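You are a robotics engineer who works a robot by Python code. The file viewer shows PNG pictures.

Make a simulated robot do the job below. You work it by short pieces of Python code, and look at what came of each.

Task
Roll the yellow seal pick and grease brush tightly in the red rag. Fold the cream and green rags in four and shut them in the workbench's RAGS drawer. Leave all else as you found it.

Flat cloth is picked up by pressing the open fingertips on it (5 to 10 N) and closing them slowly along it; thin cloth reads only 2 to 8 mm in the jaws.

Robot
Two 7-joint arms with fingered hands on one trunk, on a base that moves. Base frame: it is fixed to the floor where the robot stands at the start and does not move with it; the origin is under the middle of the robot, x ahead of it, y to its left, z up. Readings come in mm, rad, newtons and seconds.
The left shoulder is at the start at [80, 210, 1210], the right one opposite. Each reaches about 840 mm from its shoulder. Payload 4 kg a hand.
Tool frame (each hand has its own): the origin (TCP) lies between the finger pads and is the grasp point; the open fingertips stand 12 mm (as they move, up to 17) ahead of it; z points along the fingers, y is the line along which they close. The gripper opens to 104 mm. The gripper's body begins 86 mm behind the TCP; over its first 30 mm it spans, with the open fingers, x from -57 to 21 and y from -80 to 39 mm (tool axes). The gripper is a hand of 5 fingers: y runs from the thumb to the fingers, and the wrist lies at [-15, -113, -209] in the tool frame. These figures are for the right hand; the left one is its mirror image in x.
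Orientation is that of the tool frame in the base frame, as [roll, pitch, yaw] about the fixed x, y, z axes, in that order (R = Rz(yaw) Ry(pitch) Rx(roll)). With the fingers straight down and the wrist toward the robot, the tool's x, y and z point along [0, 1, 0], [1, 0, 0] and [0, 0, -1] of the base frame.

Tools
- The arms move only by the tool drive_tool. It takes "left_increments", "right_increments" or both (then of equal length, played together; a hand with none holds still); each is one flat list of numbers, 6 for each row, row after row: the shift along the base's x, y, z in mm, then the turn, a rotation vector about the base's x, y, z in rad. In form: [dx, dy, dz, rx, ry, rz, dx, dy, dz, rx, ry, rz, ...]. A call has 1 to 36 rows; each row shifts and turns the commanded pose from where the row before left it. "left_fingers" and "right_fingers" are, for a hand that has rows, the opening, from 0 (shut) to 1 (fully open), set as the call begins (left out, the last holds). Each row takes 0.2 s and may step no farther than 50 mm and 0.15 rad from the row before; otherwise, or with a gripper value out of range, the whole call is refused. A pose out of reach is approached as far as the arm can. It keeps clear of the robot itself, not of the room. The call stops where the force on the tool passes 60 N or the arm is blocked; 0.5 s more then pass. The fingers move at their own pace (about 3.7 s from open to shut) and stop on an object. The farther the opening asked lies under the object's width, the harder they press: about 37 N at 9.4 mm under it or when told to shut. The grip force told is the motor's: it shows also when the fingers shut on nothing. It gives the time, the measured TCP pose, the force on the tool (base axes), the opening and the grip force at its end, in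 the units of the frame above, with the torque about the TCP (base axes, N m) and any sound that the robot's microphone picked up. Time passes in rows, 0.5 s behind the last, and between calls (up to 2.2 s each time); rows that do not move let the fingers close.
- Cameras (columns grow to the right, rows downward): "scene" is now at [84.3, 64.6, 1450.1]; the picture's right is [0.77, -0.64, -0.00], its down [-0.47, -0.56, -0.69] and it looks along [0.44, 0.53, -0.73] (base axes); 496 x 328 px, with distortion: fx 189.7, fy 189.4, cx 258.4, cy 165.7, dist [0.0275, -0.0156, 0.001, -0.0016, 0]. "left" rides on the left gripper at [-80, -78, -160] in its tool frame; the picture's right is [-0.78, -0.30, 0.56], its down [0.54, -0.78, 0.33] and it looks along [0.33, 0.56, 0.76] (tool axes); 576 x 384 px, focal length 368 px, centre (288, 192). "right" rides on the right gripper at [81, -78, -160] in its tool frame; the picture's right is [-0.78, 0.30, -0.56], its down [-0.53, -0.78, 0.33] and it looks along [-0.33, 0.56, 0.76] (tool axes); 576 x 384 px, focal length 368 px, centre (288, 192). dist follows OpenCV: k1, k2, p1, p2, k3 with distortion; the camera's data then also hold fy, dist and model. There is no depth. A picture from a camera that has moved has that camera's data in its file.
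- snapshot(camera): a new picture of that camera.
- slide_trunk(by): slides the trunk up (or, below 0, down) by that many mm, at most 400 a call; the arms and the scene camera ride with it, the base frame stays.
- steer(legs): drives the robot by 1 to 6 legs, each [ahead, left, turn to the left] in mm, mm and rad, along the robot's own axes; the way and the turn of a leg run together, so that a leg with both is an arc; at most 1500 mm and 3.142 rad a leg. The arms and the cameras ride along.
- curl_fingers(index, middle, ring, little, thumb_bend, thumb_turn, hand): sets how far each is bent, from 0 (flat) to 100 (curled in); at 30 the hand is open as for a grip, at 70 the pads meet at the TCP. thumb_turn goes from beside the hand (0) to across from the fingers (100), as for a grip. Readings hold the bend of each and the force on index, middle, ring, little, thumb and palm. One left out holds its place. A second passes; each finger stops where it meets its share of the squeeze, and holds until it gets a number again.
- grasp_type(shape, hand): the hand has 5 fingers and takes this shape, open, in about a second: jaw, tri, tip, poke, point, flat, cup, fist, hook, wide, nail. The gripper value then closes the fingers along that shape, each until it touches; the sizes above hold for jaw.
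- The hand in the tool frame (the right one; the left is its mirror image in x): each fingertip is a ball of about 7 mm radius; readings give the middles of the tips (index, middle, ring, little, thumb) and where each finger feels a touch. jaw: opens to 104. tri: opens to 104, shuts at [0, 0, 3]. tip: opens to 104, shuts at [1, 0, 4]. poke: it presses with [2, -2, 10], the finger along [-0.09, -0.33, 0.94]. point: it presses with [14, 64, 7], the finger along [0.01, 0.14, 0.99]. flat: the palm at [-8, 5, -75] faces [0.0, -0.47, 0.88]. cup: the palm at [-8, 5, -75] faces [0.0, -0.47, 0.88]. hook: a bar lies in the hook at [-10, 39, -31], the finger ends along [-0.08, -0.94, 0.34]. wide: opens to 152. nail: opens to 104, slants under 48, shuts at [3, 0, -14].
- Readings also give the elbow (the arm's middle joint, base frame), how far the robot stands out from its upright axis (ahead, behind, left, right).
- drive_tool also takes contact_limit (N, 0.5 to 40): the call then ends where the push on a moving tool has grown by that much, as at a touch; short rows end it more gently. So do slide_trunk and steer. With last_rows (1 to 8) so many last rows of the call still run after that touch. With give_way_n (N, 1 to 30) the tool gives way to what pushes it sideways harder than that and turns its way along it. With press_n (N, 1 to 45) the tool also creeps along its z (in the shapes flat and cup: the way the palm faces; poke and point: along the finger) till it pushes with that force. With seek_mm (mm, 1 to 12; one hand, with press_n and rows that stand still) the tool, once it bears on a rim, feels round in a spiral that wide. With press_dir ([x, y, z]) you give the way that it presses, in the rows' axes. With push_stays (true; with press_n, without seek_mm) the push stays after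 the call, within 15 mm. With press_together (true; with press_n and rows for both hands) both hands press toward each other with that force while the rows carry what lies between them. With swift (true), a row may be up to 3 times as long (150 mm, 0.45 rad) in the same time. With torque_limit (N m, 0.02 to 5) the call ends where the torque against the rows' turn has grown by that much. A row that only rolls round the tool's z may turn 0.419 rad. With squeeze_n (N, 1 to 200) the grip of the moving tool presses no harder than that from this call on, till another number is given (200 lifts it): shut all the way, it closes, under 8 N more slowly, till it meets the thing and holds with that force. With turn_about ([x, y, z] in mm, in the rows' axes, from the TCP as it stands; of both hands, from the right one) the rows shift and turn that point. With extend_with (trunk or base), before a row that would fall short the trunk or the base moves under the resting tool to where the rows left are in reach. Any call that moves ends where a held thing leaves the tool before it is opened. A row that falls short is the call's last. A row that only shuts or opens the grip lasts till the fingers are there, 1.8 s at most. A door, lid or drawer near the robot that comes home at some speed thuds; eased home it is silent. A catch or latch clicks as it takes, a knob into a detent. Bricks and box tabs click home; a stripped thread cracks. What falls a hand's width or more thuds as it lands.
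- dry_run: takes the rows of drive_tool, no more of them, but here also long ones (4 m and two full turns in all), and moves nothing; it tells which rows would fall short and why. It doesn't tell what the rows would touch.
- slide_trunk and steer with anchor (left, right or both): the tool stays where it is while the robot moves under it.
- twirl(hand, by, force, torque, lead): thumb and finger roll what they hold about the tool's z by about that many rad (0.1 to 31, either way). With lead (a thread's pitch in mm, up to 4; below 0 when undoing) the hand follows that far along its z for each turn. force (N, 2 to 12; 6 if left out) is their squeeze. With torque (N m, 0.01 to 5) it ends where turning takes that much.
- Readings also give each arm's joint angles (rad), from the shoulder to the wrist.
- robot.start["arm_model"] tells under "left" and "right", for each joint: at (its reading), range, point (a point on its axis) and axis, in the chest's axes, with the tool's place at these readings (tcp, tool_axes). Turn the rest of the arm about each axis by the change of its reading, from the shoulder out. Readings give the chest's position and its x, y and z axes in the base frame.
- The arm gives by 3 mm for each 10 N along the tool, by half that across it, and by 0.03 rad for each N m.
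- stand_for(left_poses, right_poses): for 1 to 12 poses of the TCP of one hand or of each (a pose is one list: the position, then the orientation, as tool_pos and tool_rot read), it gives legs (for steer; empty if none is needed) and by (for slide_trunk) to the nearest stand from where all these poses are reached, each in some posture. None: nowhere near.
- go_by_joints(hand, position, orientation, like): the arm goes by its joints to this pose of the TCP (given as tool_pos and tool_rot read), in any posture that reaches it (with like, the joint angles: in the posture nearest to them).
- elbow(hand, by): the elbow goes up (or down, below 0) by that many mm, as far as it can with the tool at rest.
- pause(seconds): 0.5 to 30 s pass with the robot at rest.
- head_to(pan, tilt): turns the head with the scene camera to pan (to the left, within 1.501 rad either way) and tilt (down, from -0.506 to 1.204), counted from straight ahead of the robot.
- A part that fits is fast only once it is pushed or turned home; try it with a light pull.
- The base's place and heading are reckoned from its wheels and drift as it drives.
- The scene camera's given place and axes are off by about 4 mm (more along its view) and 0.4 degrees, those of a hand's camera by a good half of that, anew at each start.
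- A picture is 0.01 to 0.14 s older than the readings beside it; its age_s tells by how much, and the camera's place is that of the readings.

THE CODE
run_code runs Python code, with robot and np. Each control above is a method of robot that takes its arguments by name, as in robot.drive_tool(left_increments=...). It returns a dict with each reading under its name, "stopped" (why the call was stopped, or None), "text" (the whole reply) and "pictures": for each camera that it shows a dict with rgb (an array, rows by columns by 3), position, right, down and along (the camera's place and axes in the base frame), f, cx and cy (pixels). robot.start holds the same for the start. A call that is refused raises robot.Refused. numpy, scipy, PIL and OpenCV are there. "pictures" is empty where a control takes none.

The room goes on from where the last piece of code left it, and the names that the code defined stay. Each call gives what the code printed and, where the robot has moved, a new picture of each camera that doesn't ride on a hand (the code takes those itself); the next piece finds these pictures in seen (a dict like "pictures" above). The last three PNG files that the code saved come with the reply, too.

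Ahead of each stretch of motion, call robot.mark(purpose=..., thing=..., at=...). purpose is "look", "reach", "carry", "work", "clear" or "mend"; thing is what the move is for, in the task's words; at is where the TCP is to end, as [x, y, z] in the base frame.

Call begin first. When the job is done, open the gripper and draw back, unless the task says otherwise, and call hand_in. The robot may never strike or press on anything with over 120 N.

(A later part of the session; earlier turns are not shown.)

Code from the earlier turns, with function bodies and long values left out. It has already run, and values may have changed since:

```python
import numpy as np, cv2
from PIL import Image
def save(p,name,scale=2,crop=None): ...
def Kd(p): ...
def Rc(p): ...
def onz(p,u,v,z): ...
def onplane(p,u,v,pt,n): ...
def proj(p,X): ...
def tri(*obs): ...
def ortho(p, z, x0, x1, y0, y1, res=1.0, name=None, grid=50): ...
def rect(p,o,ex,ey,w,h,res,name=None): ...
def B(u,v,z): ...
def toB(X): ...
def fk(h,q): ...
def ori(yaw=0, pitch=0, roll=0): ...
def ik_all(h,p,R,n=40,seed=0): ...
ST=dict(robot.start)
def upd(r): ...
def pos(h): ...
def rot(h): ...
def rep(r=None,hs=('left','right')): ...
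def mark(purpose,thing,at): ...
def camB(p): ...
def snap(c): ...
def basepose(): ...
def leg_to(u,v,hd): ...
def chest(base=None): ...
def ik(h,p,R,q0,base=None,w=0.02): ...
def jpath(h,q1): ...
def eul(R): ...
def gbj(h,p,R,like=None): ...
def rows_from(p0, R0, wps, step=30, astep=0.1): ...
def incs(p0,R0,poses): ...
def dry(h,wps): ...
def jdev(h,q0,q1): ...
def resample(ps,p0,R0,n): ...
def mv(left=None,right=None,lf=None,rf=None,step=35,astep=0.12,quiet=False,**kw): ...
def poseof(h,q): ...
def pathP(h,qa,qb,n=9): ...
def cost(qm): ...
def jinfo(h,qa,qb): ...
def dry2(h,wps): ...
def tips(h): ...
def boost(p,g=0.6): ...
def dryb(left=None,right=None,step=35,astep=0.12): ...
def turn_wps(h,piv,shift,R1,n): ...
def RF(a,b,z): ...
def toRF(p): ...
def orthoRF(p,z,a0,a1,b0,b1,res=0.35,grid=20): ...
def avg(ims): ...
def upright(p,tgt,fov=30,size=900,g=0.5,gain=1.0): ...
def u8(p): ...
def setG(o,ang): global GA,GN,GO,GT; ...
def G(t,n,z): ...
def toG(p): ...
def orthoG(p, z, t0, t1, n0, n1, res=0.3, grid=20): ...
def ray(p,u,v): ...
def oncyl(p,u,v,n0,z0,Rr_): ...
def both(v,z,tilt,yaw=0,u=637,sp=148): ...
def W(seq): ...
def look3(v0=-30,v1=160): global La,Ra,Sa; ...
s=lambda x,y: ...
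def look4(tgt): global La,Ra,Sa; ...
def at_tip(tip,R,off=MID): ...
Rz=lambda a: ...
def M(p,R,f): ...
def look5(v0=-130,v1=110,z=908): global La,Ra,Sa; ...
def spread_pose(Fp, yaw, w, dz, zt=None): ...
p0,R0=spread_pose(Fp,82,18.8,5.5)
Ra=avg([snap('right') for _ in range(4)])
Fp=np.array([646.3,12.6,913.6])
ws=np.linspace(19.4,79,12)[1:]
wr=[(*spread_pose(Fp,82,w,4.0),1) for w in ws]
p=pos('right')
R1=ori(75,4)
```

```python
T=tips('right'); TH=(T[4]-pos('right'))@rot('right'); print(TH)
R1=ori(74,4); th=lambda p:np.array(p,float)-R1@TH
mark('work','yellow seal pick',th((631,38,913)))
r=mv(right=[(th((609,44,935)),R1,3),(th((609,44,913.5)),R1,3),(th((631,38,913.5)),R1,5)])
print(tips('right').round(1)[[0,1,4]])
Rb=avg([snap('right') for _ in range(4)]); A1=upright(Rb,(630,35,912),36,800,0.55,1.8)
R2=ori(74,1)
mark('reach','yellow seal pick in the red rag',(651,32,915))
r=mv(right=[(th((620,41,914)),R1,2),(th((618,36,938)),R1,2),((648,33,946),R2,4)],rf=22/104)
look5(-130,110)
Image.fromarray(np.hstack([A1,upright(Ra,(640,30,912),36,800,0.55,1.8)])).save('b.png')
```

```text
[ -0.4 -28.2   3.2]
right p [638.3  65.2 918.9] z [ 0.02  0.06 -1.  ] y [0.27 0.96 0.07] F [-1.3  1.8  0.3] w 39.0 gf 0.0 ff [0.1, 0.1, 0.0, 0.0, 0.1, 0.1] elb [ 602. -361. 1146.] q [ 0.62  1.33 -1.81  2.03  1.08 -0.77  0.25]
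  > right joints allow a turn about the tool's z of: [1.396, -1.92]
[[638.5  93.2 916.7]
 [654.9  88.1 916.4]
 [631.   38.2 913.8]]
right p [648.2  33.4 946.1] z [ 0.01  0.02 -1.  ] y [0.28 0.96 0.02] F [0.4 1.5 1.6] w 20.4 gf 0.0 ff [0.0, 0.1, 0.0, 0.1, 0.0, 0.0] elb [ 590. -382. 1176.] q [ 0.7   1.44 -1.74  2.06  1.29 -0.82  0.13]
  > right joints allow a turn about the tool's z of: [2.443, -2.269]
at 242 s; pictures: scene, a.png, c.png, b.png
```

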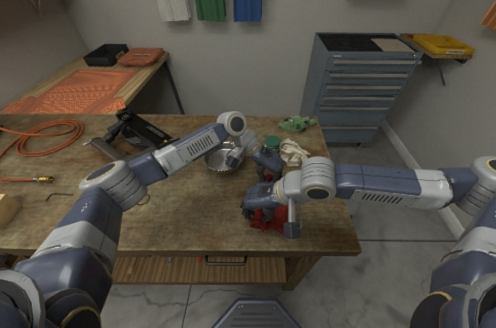

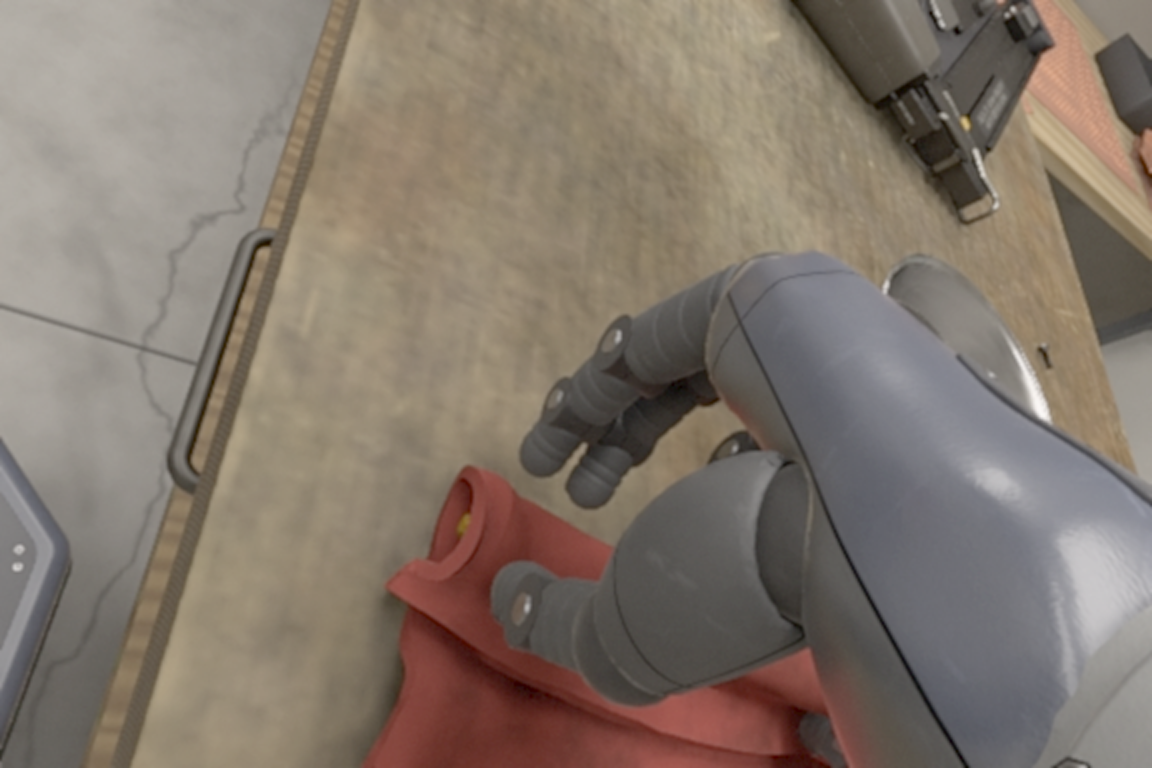

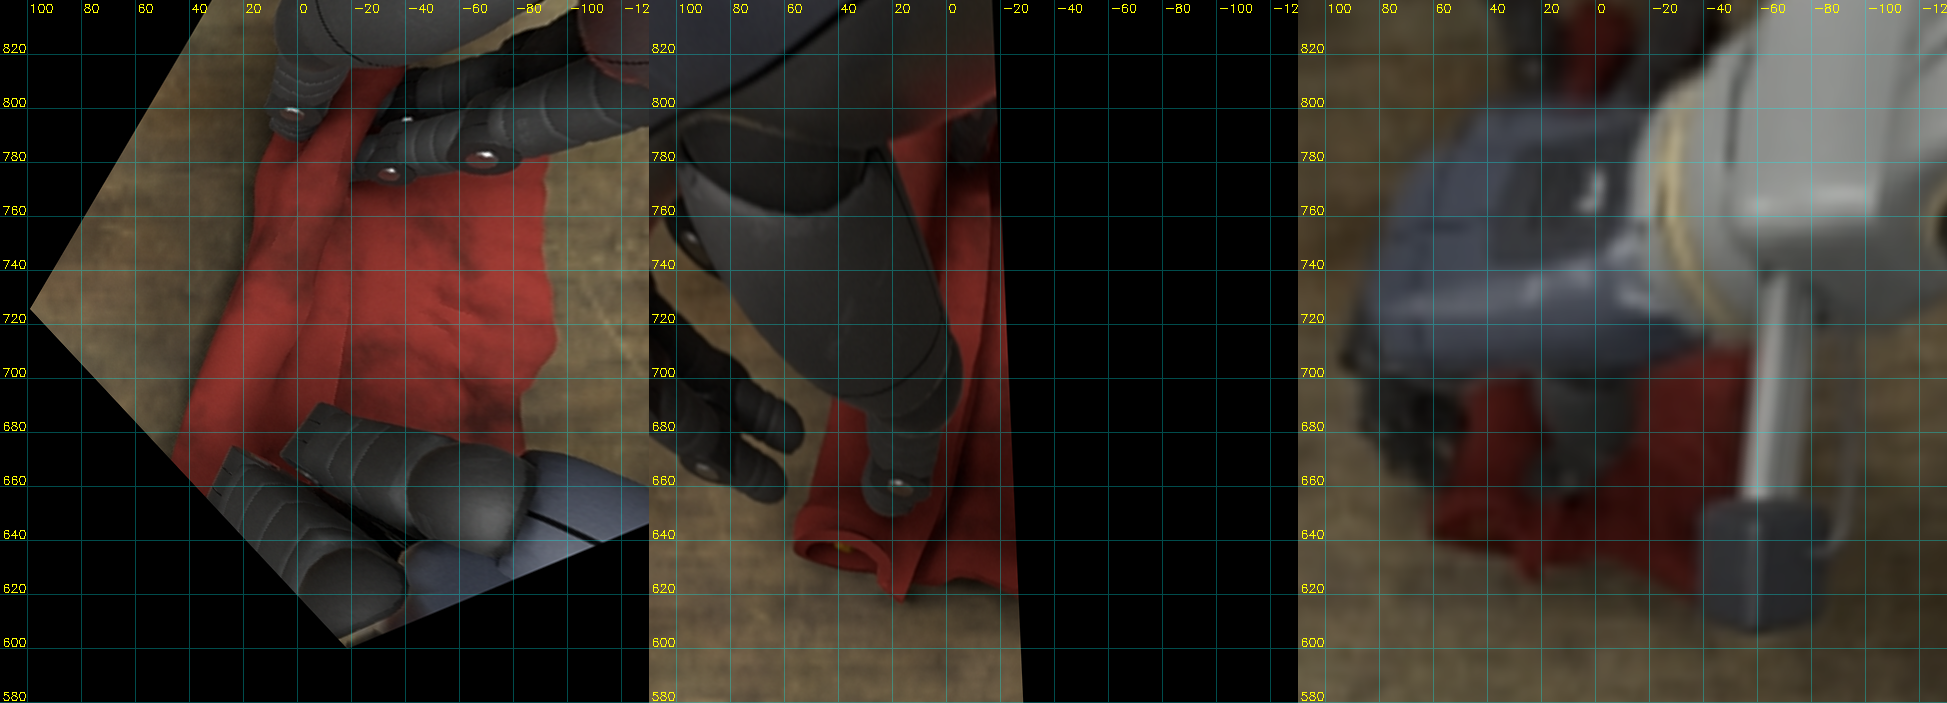

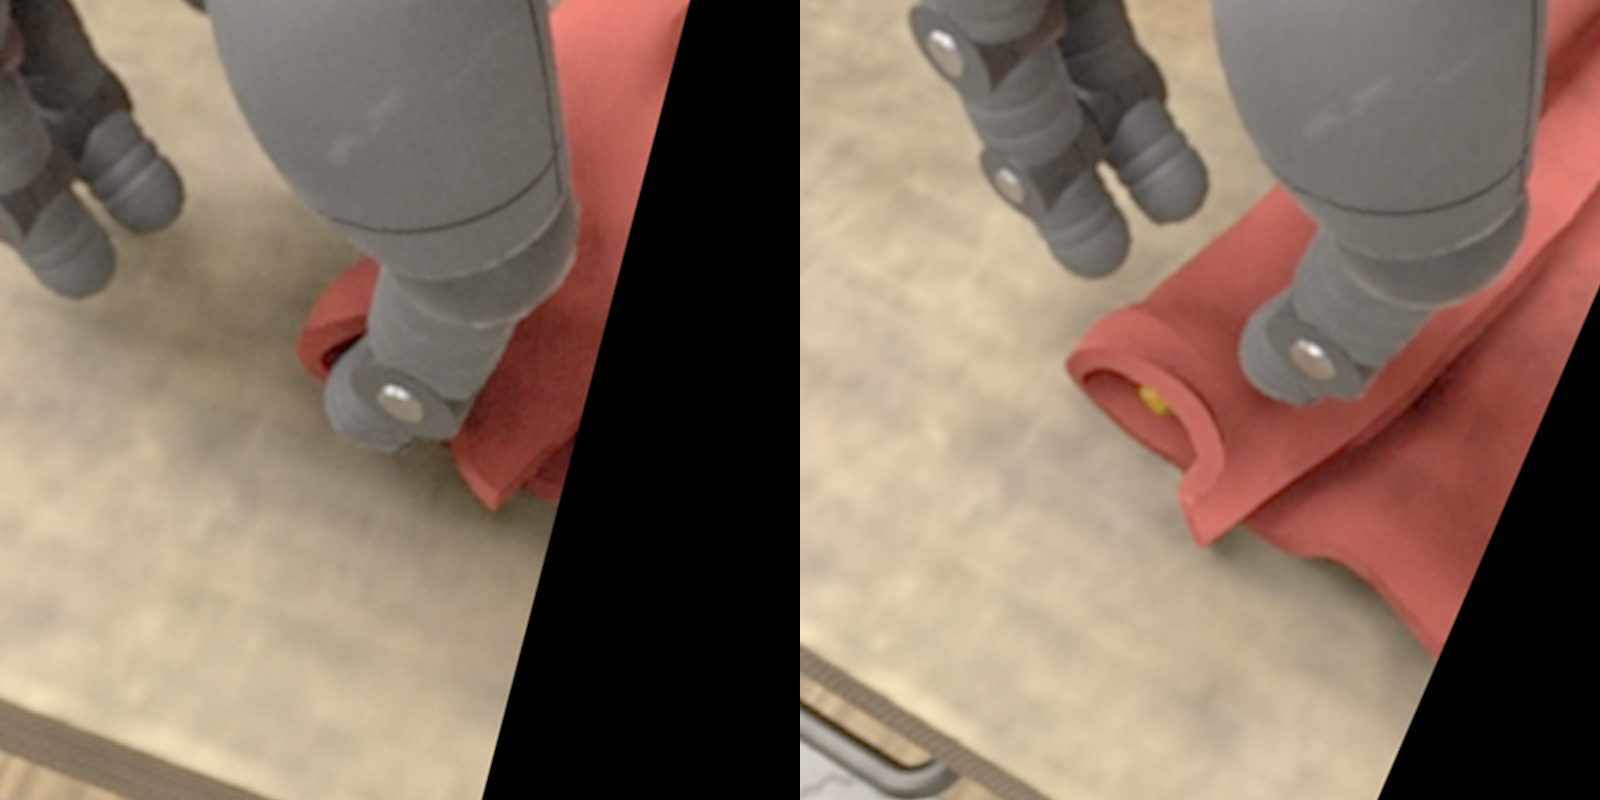

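```python
def pair(d,z,tilt,dl=0,zl=None,tl=None):
    # d: shift to the left along the roll's normal
    nl=np.array([np.cos(np.radians(74)),np.sin(np.radians(74)),0])
    pr=np.array([655,32,z])+d*nl; pl=np.array([787,-4,z if zl is None else zl])+(d+dl)*nl
    return (pl,ori(-104,-(tilt if tl is None else tl))),(pr,ori(74,tilt))
def W2(seq):
    wl=[];wr=[]
    for *s,n in seq:
        l,r_=pair(*s); wl.append((*l,n)); wr.append((*r_,n))
    return dict(left=wl,right=wr)
test=W2([(0,914,0,0,928,3),(-3,935,15,0,942,3),(-8,947,50,0,950,5),(-28,927,48,0,927,5),(15,926,44,0,924,6)]); dryb(**test)
r=mv(right=[((654,32.3,925),ori(74,1),2),((655,32,913.5),ori(74,1),3),(None,None,2)])
print(tips('right').round(1)[[0,1,4]], toB(ST['right_mean force']))
Ra=avg([snap('right') for _ in range(4)]); Image.fromarray(upright(Ra,(640,30,912),36,800,0.55,1.8)).save('a.png')
```

```text
22 ['every row is in reach']
right p [654.3  32.6 916.7] z [-0.    0.02 -1.  ] y [0.28 0.96 0.02] F [-0.1  0.7  9.5] w 22.0 gf 0.0 ff [0.0, 0.0, 0.0, 0.1, 0.0, 0.0] elb [ 590. -379. 1162.] q [ 0.69  1.39 -1.82  2.    1.25 -0.77  0.09]
  > right joints allow a turn about the tool's z of: [2.443, -1.571]
[[651.3  52.5 912.4]
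 [667.8  47.3 913.8]
 [649.3  14.1 913.4]] [-0.059  0.825  9.59 ]
at 243 s; pictures: scene, a.png
```

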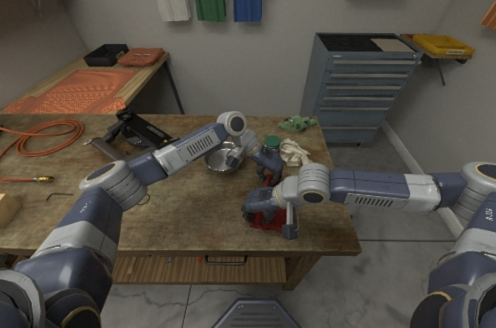

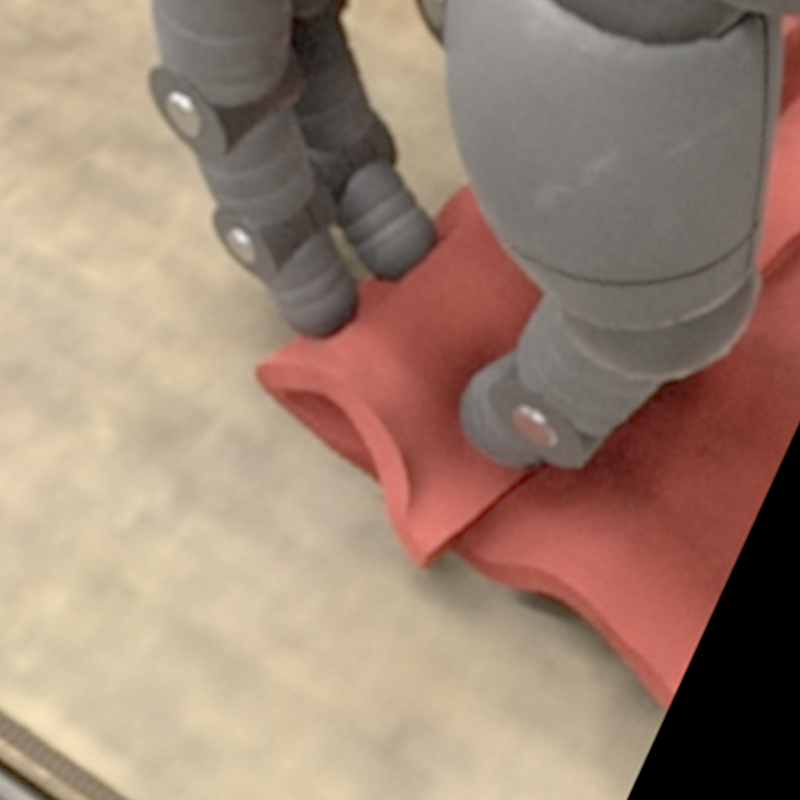

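```python
print(pos('left'),pos('right'))
print(tips('right'));print(tips('left'))
look5(-120,120,905)
```

```text
[785.932  -3.64  928.4  ] [654.279  32.6   916.7  ]
[[651.313  52.455 912.426]
 [667.834  47.28  913.833]
 [677.194  18.271 971.761]
 [687.221  13.205 978.574]
 [649.276  14.112 913.4  ]]
[[775.799  -7.578 924.167]
 [793.796  -7.947 923.266]
 [811.477  -4.21  993.759]
 [823.596  -5.99  999.195]
 [789.73    8.327 925.549]]
at 243 s; pictures: a.png, b.png, c.png
```

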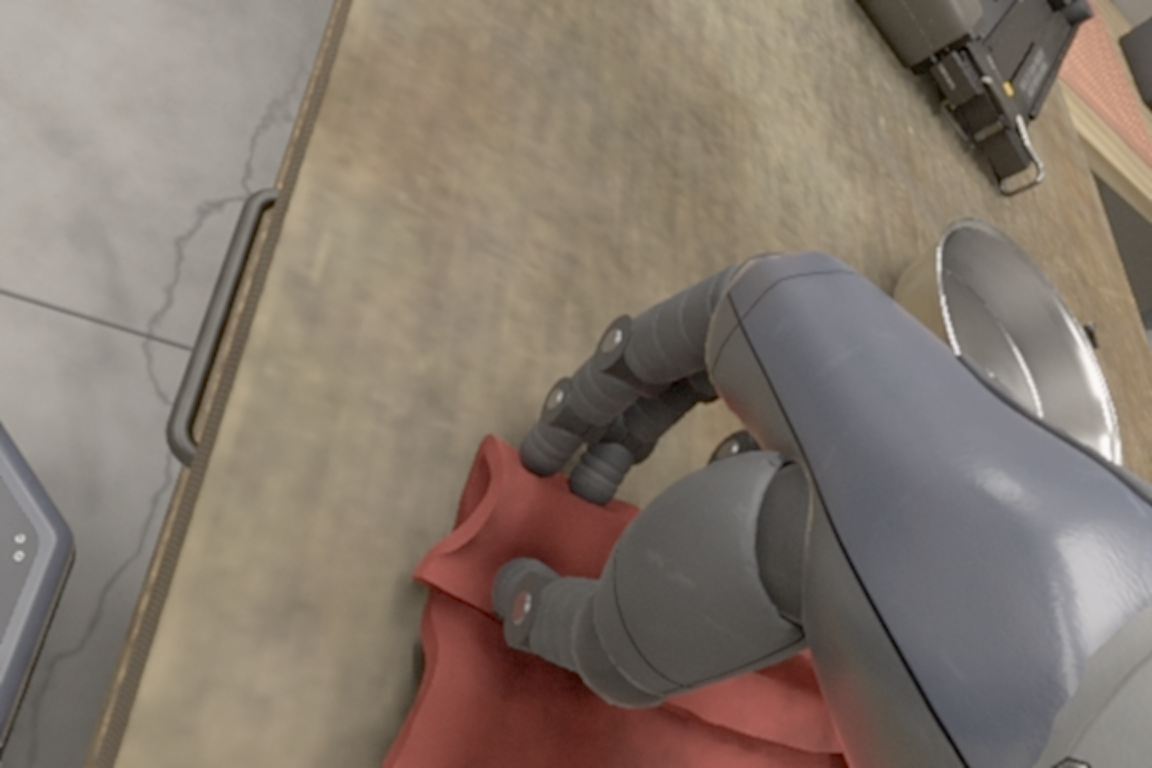

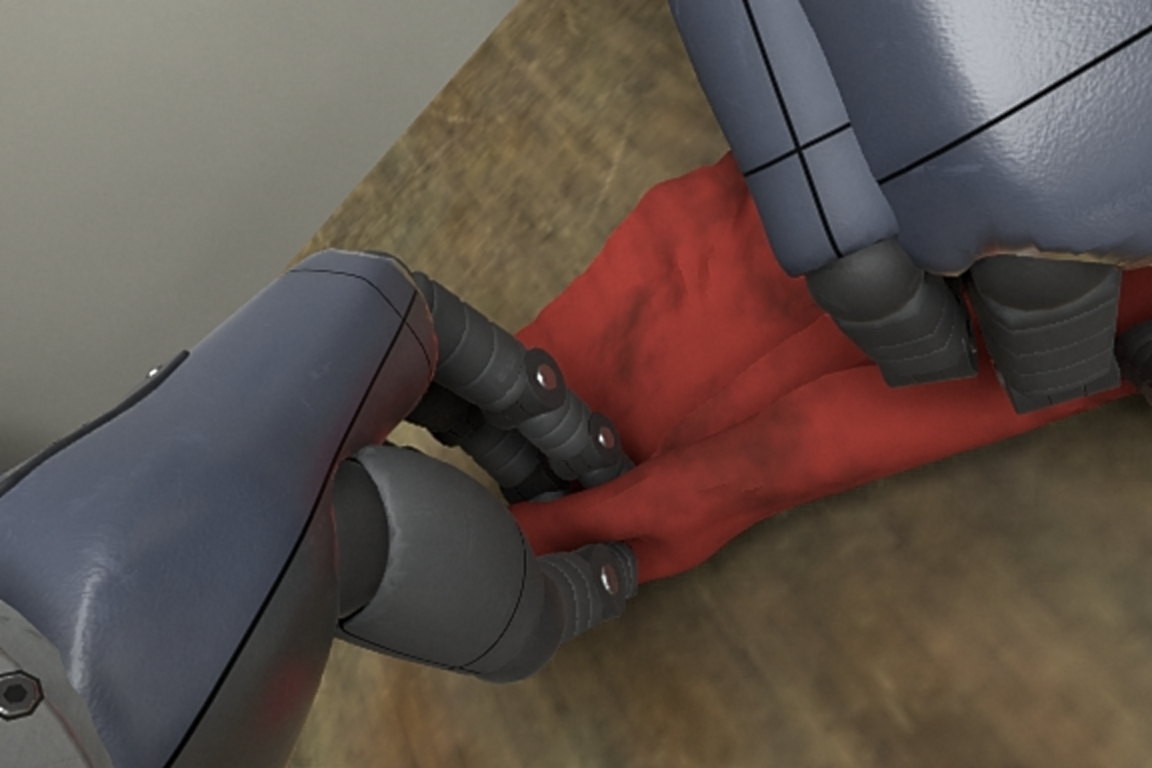

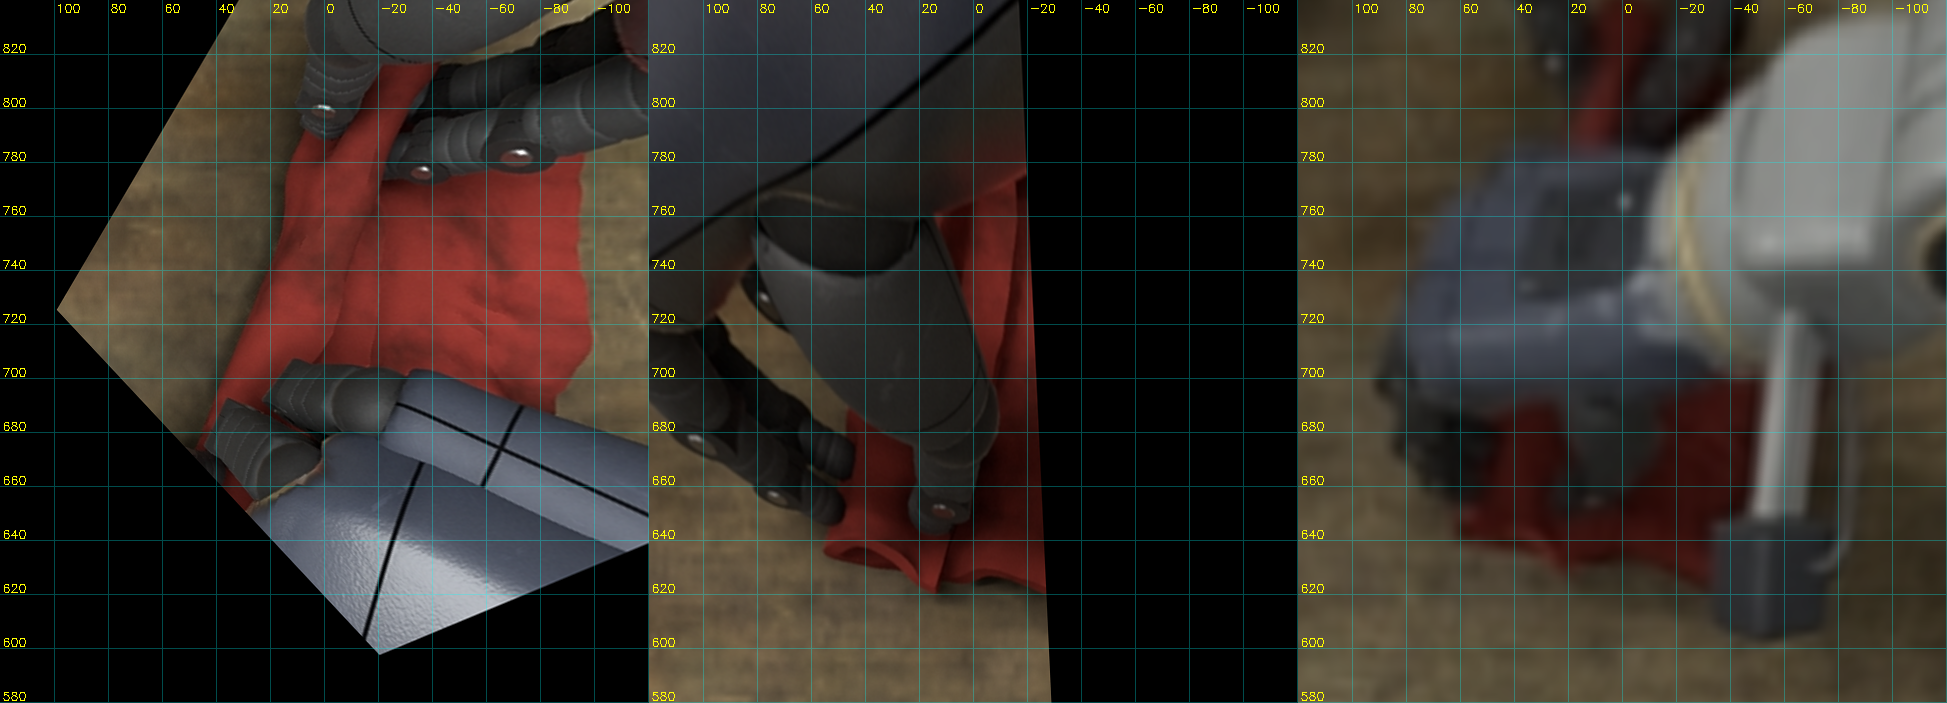

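```python
mark('work','red rag',(654,33,916))
r=mv(right=[((654.3,32.6,915.5),ori(74,1),2)],rf=0,squeeze_n=7)
print(tips('right'))
```

```text
right p [654.4  33.6 916.8] z [ 0.    0.02 -1.  ] y [0.28 0.96 0.02] F [ 0.8  0.6 14.1] w 11.6 gf 7.1 ff [0.1, 0.1, 0.0, 0.1, 0.0, 0.0] elb [ 590. -378. 1162.] q [ 0.69  1.39 -1.82  2.    1.24 -0.77  0.09]
  > right joints allow a turn about the tool's z of: [2.443, -1.571]
[[648.262  47.477 911.442]
 [667.216  47.49  913.062]
 [677.187  19.173 971.872]
 [687.194  14.076 978.692]
 [649.132  15.866 912.774]]
at 244 s; pictures: scene
```

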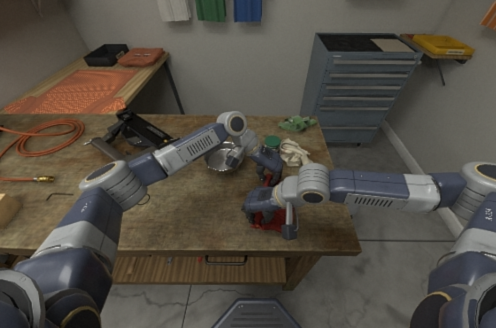

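```python
print(r['text'])
Ra=avg([snap('right') for _ in range(6)])
Image.fromarray(upright(Ra,(650,30,910),30,900,0.55,1.0)).save('a.png')
print(tips('right'))
```

```text
t: 244.2
left_tool_pos: [727.2, 297.8, 928.5]
left_tool_rot: [3.138, 0.005, 0.188]
left_contact_force: [-1.0, 2.6, -1.9]
left_moment: [-0.55, -0.08, 0.24]
left_gripper_width: 0.6
left_finger_force: 9.8
left_shape: tri
left_bend: [70.0, 71.0, 100.0, 100.0, 66.0, 100.0]
left_finger forces: [0.0, 0.1, 0.0, 0.1, 0.0, 0.0]
left_fingertips: [[-9.1, 5.9, 4.3], [8.6, 2.6, 5.1], [24.8, -4.4, -65.5], [37.0, -5.1, -71.0], [1.3, -12.5, 2.8]]
left_joint angles: [0.279, 1.223, -1.325, 1.187, 1.689, -1.276, -0.988]
left_elbow: [459.0, 559.0, 1105.0]
right_tool_pos: [591.7, 281.5, 916.8]
right_tool_rot: [3.124, -0.004, -3.03]
right_contact_force: [0.5, 0.9, 14.1]
right_moment: [-0.31, -0.01, 0.1]
right_gripper_width: 11.6
right_finger_force: 7.1
right_shape: tri
right_bend: [63.0, 62.0, 95.0, 96.0, 64.0, 100.0]
right_finger forces: [0.1, 0.1, 0.0, 0.1, 0.0, 0.0]
right_fingertips: [[9.7, 11.5, 5.6], [-8.5, 16.8, 4.0], [-25.7, -6.6, -55.3], [-36.7, -8.6, -62.2], [0.1, -18.6, 3.7]]
right_joint angles: [0.688, 1.388, -1.815, 2.002, 1.243, -0.768, 0.094]
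right_elbow: [690.0, -123.0, 1162.0]
right joints allow a turn about the tool's z of: [2.443, -1.571]
trunk travel left (down, up): [-587.0, 253.0]
robot x, y, heading: [260.0, 146.7, 0.396]
stands out: [580.0, 270.0, 380.0, 480.0]
chest position: [260.7, 145.2, 1211.3]
chest axes: [[0.9235, 0.3836, -0.0021], [-0.3836, 0.9235, 0.0], [0.002, 0.0008, 1.0]]
head pan, tilt: [0.002, 0.852]
[[648.262  47.477 911.442]
 [667.216  47.49  913.062]
 [677.187  19.173 971.872]
 [687.194  14.076 978.692]
 [649.132  15.866 912.774]]
at 245 s; pictures: a.png
```

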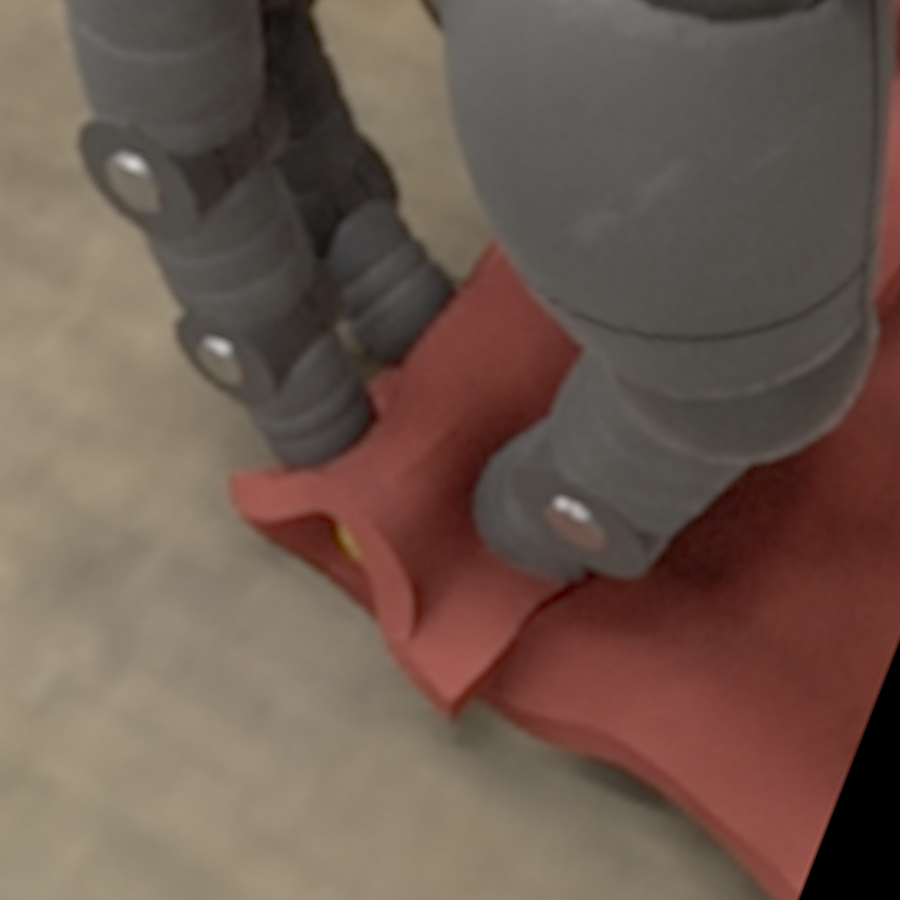

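```python
r=mv(right=[((654.4,33.2,918.0),ori(74,1),1),((654.4,33.2,918.0),ori(74,1),2)],rf=0,squeeze_n=8)
print(tips('right'))
Ra=avg([snap('right') for _ in range(4)])
Image.fromarray(upright(Ra,(650,30,910),30,900,0.55,1.0)).save('a.png')
```

```text
right p [653.5  31.2 920.7] z [ 0.01  0.01 -1.  ] y [0.27 0.96 0.02] F [-2.2 -1.9 19.2] w 11.6 gf 7.8 ff [0.0, 0.0, 0.1, 0.0, 0.1, 0.0] elb [ 590. -379. 1165.] q [ 0.69  1.4  -1.81  2.01  1.25 -0.78  0.09]
  > right joints allow a turn about the tool's z of: [2.443, -1.571]
[[646.676  40.221 916.762]
 [666.251  41.183 917.651]
 [675.379  19.358 986.144]
 [687.282  15.964 990.705]
 [650.662  19.56  918.515]]
at 246 s; pictures: scene, a.png
```

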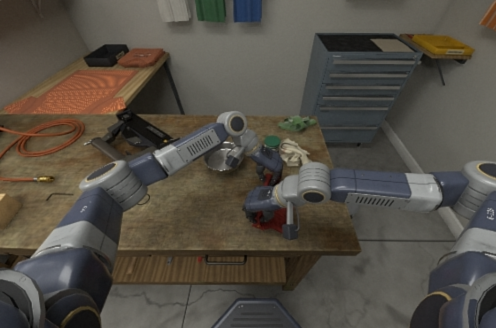

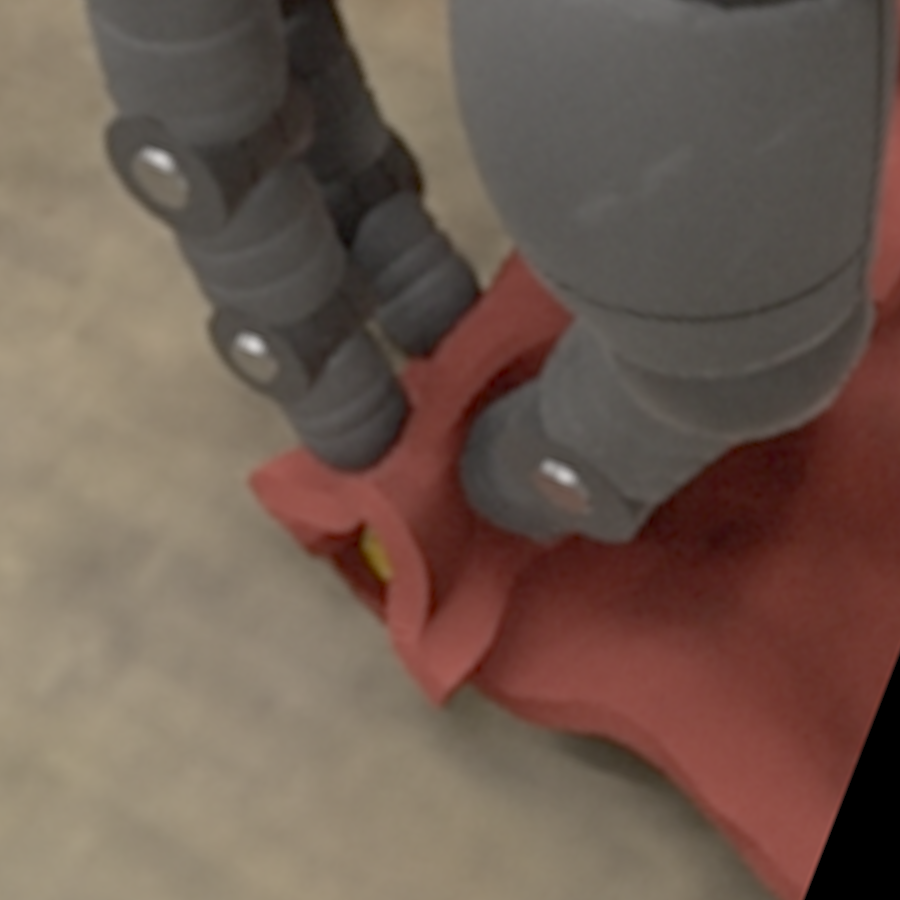

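```python
seq=[(-4,935,15,0,941,3),(-18,947,44,0,950,4),(-36,942,50,0,945,3),(-46,927,48,0,928,4)]
print(dryb(**W2(seq)))
```

```text
14 ['every row is in reach']
None
at 246 s; pictures: scene
```

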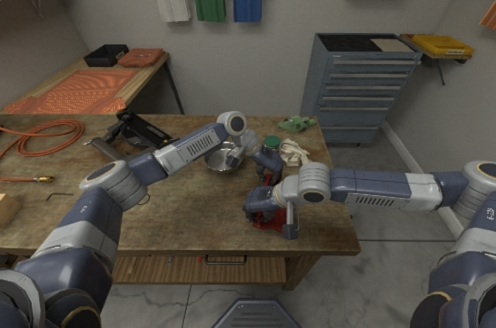

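```python
mark('work','red rag',(650,15,947))
r=mv(**W2([(-4,935,15,0,941,3),(-18,947,46,0,950,5)]),rf=0,squeeze_n=10)
print(tips('right'));print(tips('left'))
Ra=avg([snap('right') for _ in range(6)]);La=avg([snap('left') for _ in range(3)])
Image.fromarray(upright(Ra,(645,20,920),40,900,0.55,1.0)).save('a.png')
Image.fromarray(upright(La,(740,0,920),70,900,0.7,1.0)).save('b.png')
```

```text
left p [783.7 -20.7 949.6] z [ 0.18  0.7  -0.69] y [-0.17 -0.67 -0.72] F [3.  0.1 0. ] w 0.0 gf 10.3 ff [0.0, 0.0, 0.0, 0.0, 0.0, 0.1] elb [ 668.  186. 1199.] q [-0.26  1.52 -1.62  0.87  1.46 -1.62 -0.69]
right p [651.3  14.5 939.6] z [ 0.2   0.69 -0.69] y [0.2  0.67 0.72] F [-1.9  0.7 -1.3] w 8.4 gf 9.8 ff [0.0, 0.0, 0.0, 0.0, 0.0, 0.1] elb [ 357. -387.  999.] q [ 1.57  0.75 -2.05  1.93  2.07 -0.7  -1.48]
  > left joints allow a turn about the tool's z of: [0.524, -1.92]
  > right joints allow a turn about the tool's z of: [1.396, -4.712]
[[644.854  24.363 941.774]
 [663.694  23.124 946.312]
 [661.247 -40.398 982.839]
 [672.202 -47.168 984.673]
 [650.233   9.862 931.453]]
[[ 774.697  -19.332  941.589]
 [ 792.221  -19.782  946.339]
 [ 797.001  -69.812  997.107]
 [ 807.874  -75.354 1001.364]
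 [ 787.337   -7.279  958.17 ]]
at 248 s; pictures: scene, a.png, b.png
```

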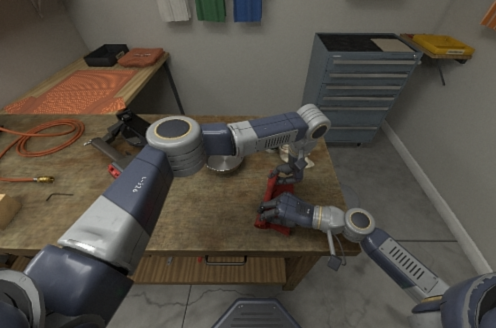

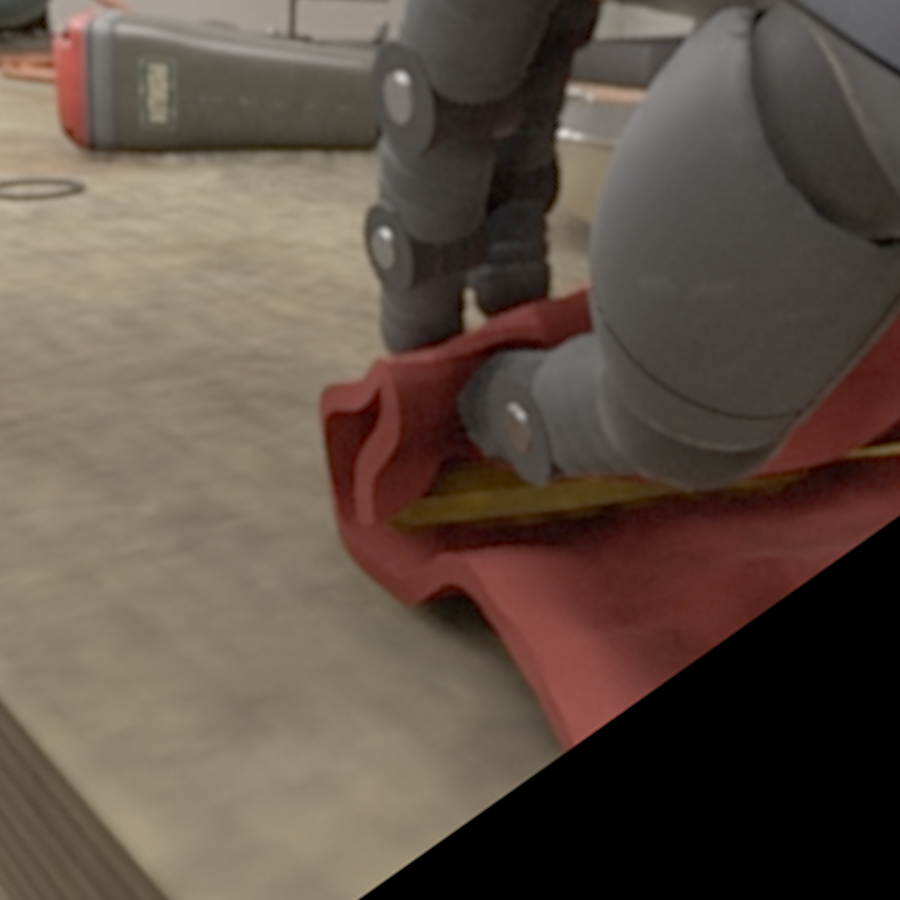

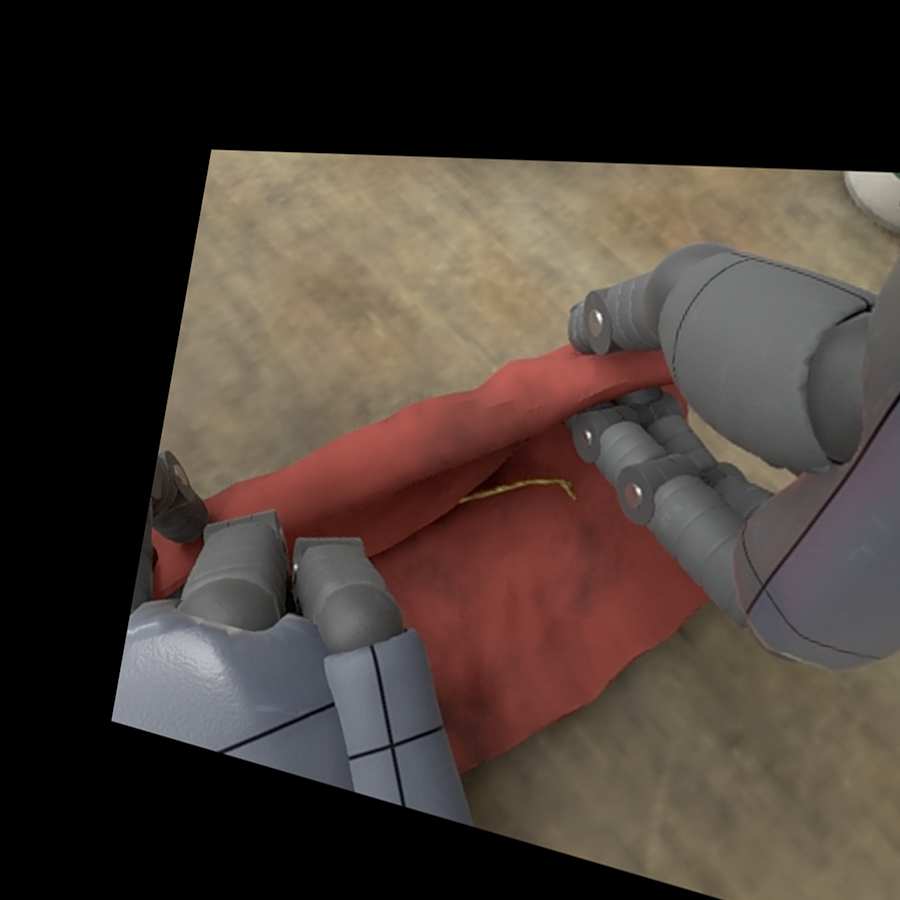

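```python
def upray(p,tgt,fov,px,py,size=900):
    o=np.array(p['position']); d=np.array(tgt,float)-o; d/=np.linalg.norm(d)
    r_=np.cross(d,[0,0,1.]); r_/=np.linalg.norm(r_); dn=np.cross(d,r_)
    t=np.tan(np.radians(fov/2)); a=(2*px/(size-1)-1)*t; b=(2*py/(size-1)-1)*t
    w=d+a*r_+b*dn; return o,w/np.linalg.norm(w)
def upz(p,tgt,fov,px,py,z):
    o,w=upray(p,tgt,fov,px,py); return o+w*(z-o[2])/w[2]
def upu(p,tgt,fov,px,py,u):
    o,w=upray(p,tgt,fov,px,py); return o+w*(u-o[0])/w[0]
print('camR',Ra['position'],'camL',La['position'])
for px,py in((395,520),(520,497),(700,478),(890,450)): print('pick',upz(Ra,(645,20,920),40,px,py,909))
for px,py in((462,500),(545,482),(570,485),(575,497)): print('hook',upz(La,(740,0,920),70,px,py,906))
for n,(px,py) in dict(apex=(325,395),lam=(385,362),stub=(365,520),bot=(345,540),b2=(410,598),w=(460,585)).items(): print(n,upu(Ra,(645,20,920),40,px,py,634),upu(Ra,(645,20,920),40,px,py,640))
Sa=avg([snap('scene') for _ in range(8)])
Image.fromarray(np.hstack([ortho(p_,905,580,840,-140,100,0.37,None,20) for p_ in (u8(La),u8(Ra),u8(Sa))])).save('c.png')
save(boost(u8(Ra),0.55),'a.png',2)
```

```text
camR [ 526.963 -125.298  995.1  ] camL [ 690.114  -60.933 1117.   ]
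pick [635.784  22.824 909.   ]
pick [657.894  16.768 909.   ]
pick [688.169   2.796 909.   ]
pick [726.085 -10.868 909.   ]
hook [735.041 -12.829 906.   ]
hook [761.49  -26.055 906.   ]
hook [767.448 -32.35  906.   ]
hook [765.79  -36.611 906.   ]
apex [634.     39.54  926.536] [640.     48.78  922.693]
lam [634.     22.255 936.638] [640.     30.526 933.361]
stub [634.     28.852 907.333] [640.     37.493 902.414]
bot [634.     35.055 901.27 ] [640.     44.043 896.011]
b2 [634.     16.662 897.762] [640.     24.62  892.306]
w [634.      3.91  905.438] [640.     11.153 900.412]
at 248 s; pictures: c.png, a.png
```

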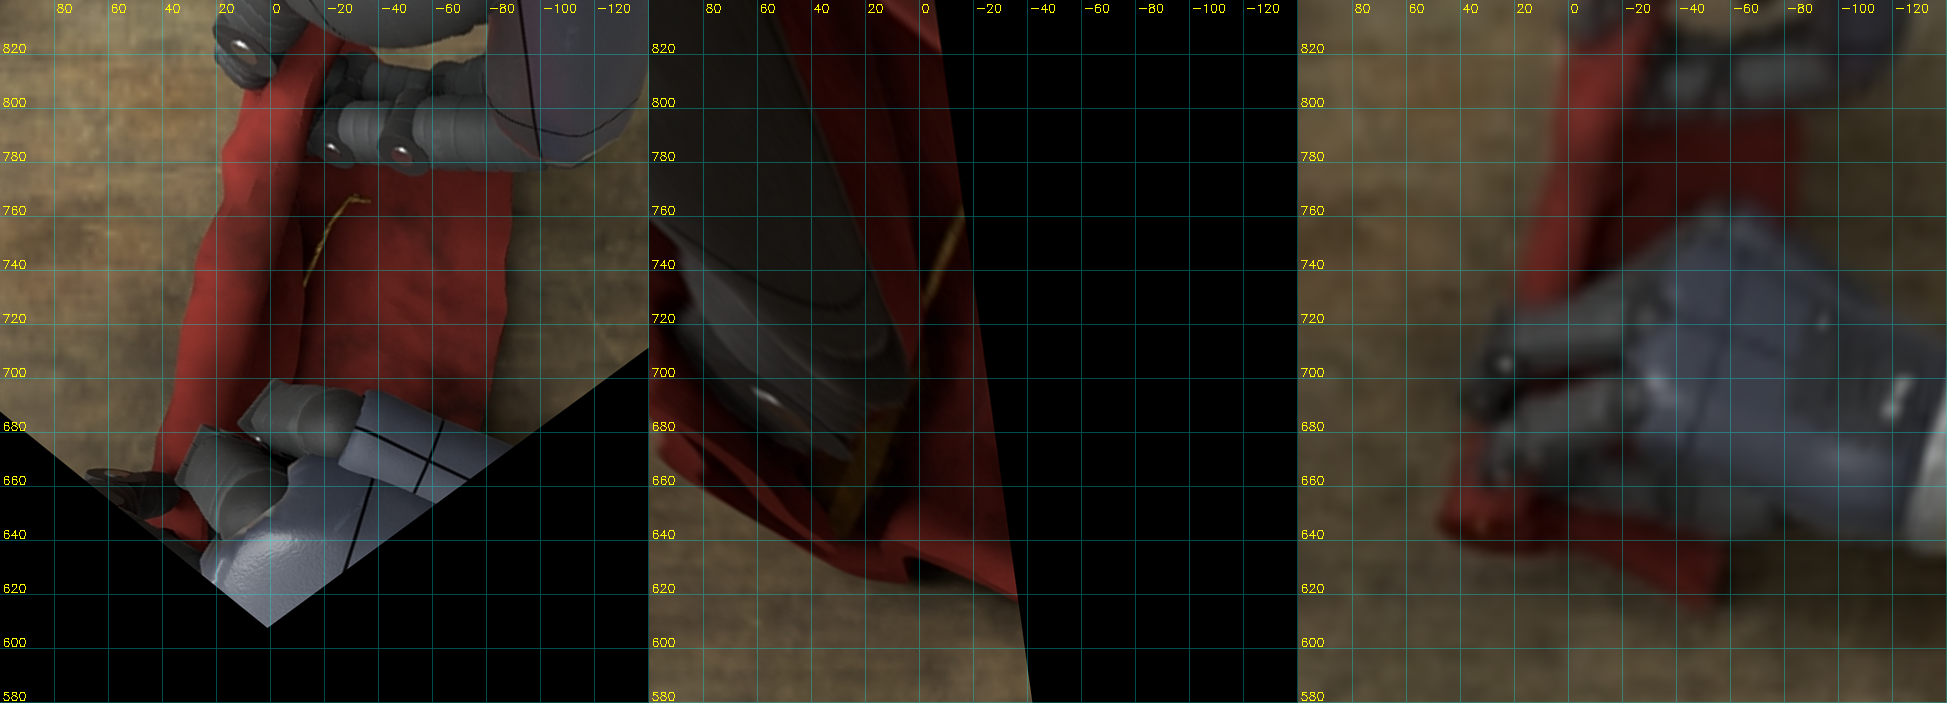

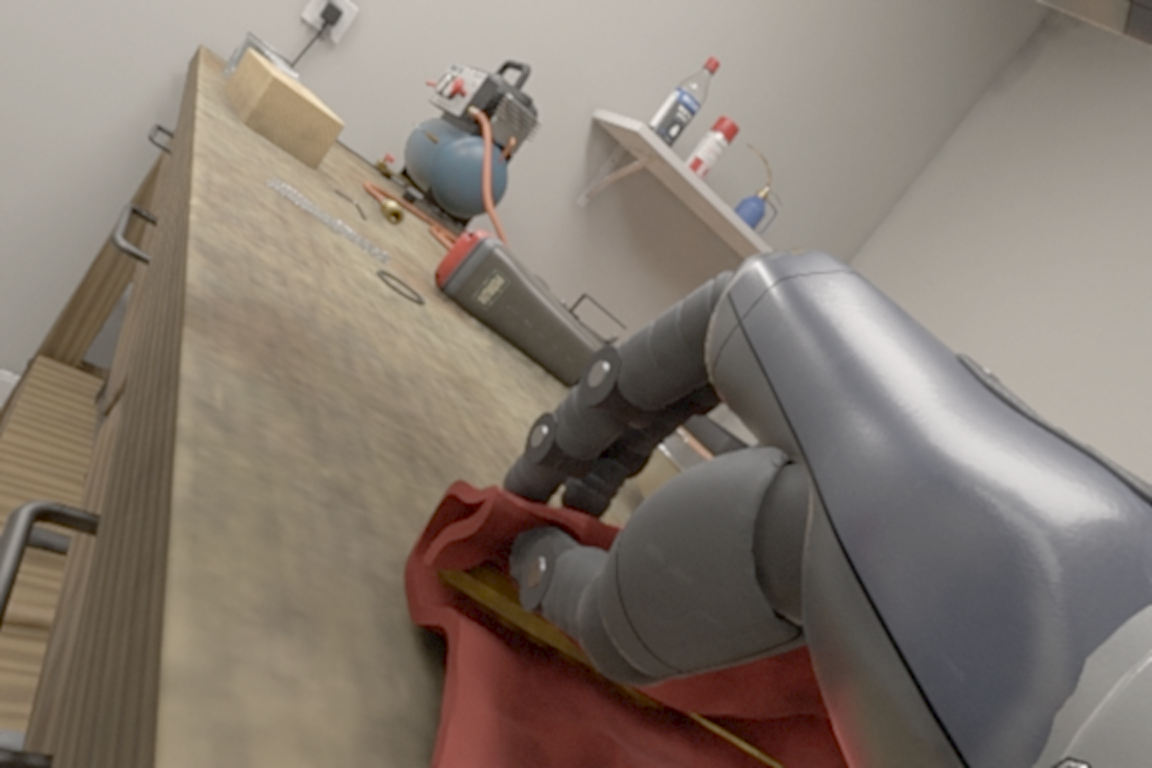

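```python
mark('work','red rag',(646,-2,936))
W=dict(left=[((781,-32,953),ori(-106,-28),3),((777,-44,950),ori(-107,-16),2),((777,-45,939),ori(-107,-16),2)],
       right=[((649,8,949),ori(73,30),3),((646,-1,947),ori(73,20),2),((646,-2,936),ori(73,20),2)])
dryb(**W)
r=mv(**W)
def see2(tR=(645,5,920),tL=(740,-20,920),fR=40,fL=70):
    global Ra,La
    Ra=avg([snap('right') for _ in range(6)]);La=avg([snap('left') for _ in range(3)])
    Image.fromarray(upright(Ra,tR,fR,900,0.55,1.0)).save('a.png')
    Image.fromarray(upright(La,tL,fL,900,0.7,1.0)).save('b.png')
    Sa=avg([snap('scene') for _ in range(6)])
    Image.fromarray(np.hstack([ortho(p_,905,580,840,-150,90,0.37,None,20) for p_ in (u8(La),u8(Ra),u8(Sa))])).save('c.png')
see2()
print(tips('right'));print(tips('left'))
```

```text
7 ['every row is in reach']
left p [776.9 -45.1 938.9] z [ 0.08  0.26 -0.96] y [-0.28 -0.92 -0.28] F [1.6 0.5 0.9] w 0.0 gf 9.9 ff [0.1, 0.0, 0.1, 0.0, 0.0, 0.1] elb [ 668.  269. 1153.] q [ 0.01  1.39 -1.41  1.08  1.6  -1.37 -0.85]
right p [645.9  -2.3 935.6] z [ 0.1   0.33 -0.94] y [0.27 0.9  0.34] F [-2.3  1.2  1. ] w 8.0 gf 9.9 ff [0.0, 0.1, 0.0, 0.1, 0.0, 0.0] elb [ 501. -445. 1177.] q [ 1.07  1.43 -2.03  2.12  1.58 -0.3  -0.45]
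  > left joints allow a turn about the tool's z of: [0.873, -1.92]
  > right joints allow a turn about the tool's z of: [0.0, 0.0]
[[639.367   7.516 932.988]
 [658.17    6.177 937.06 ]
 [661.554 -34.273 996.599]
 [672.75  -40.022 999.887]
 [643.88  -10.344 930.461]]
[[ 767.614  -46.019  932.446]
 [ 784.521  -48.518  933.008]
 [ 796.313  -66.251 1002.308]
 [ 807.624  -69.922 1007.373]
 [ 781.158  -31.42   940.334]]
at 250 s; pictures: scene, a.png, b.png, c.png
```

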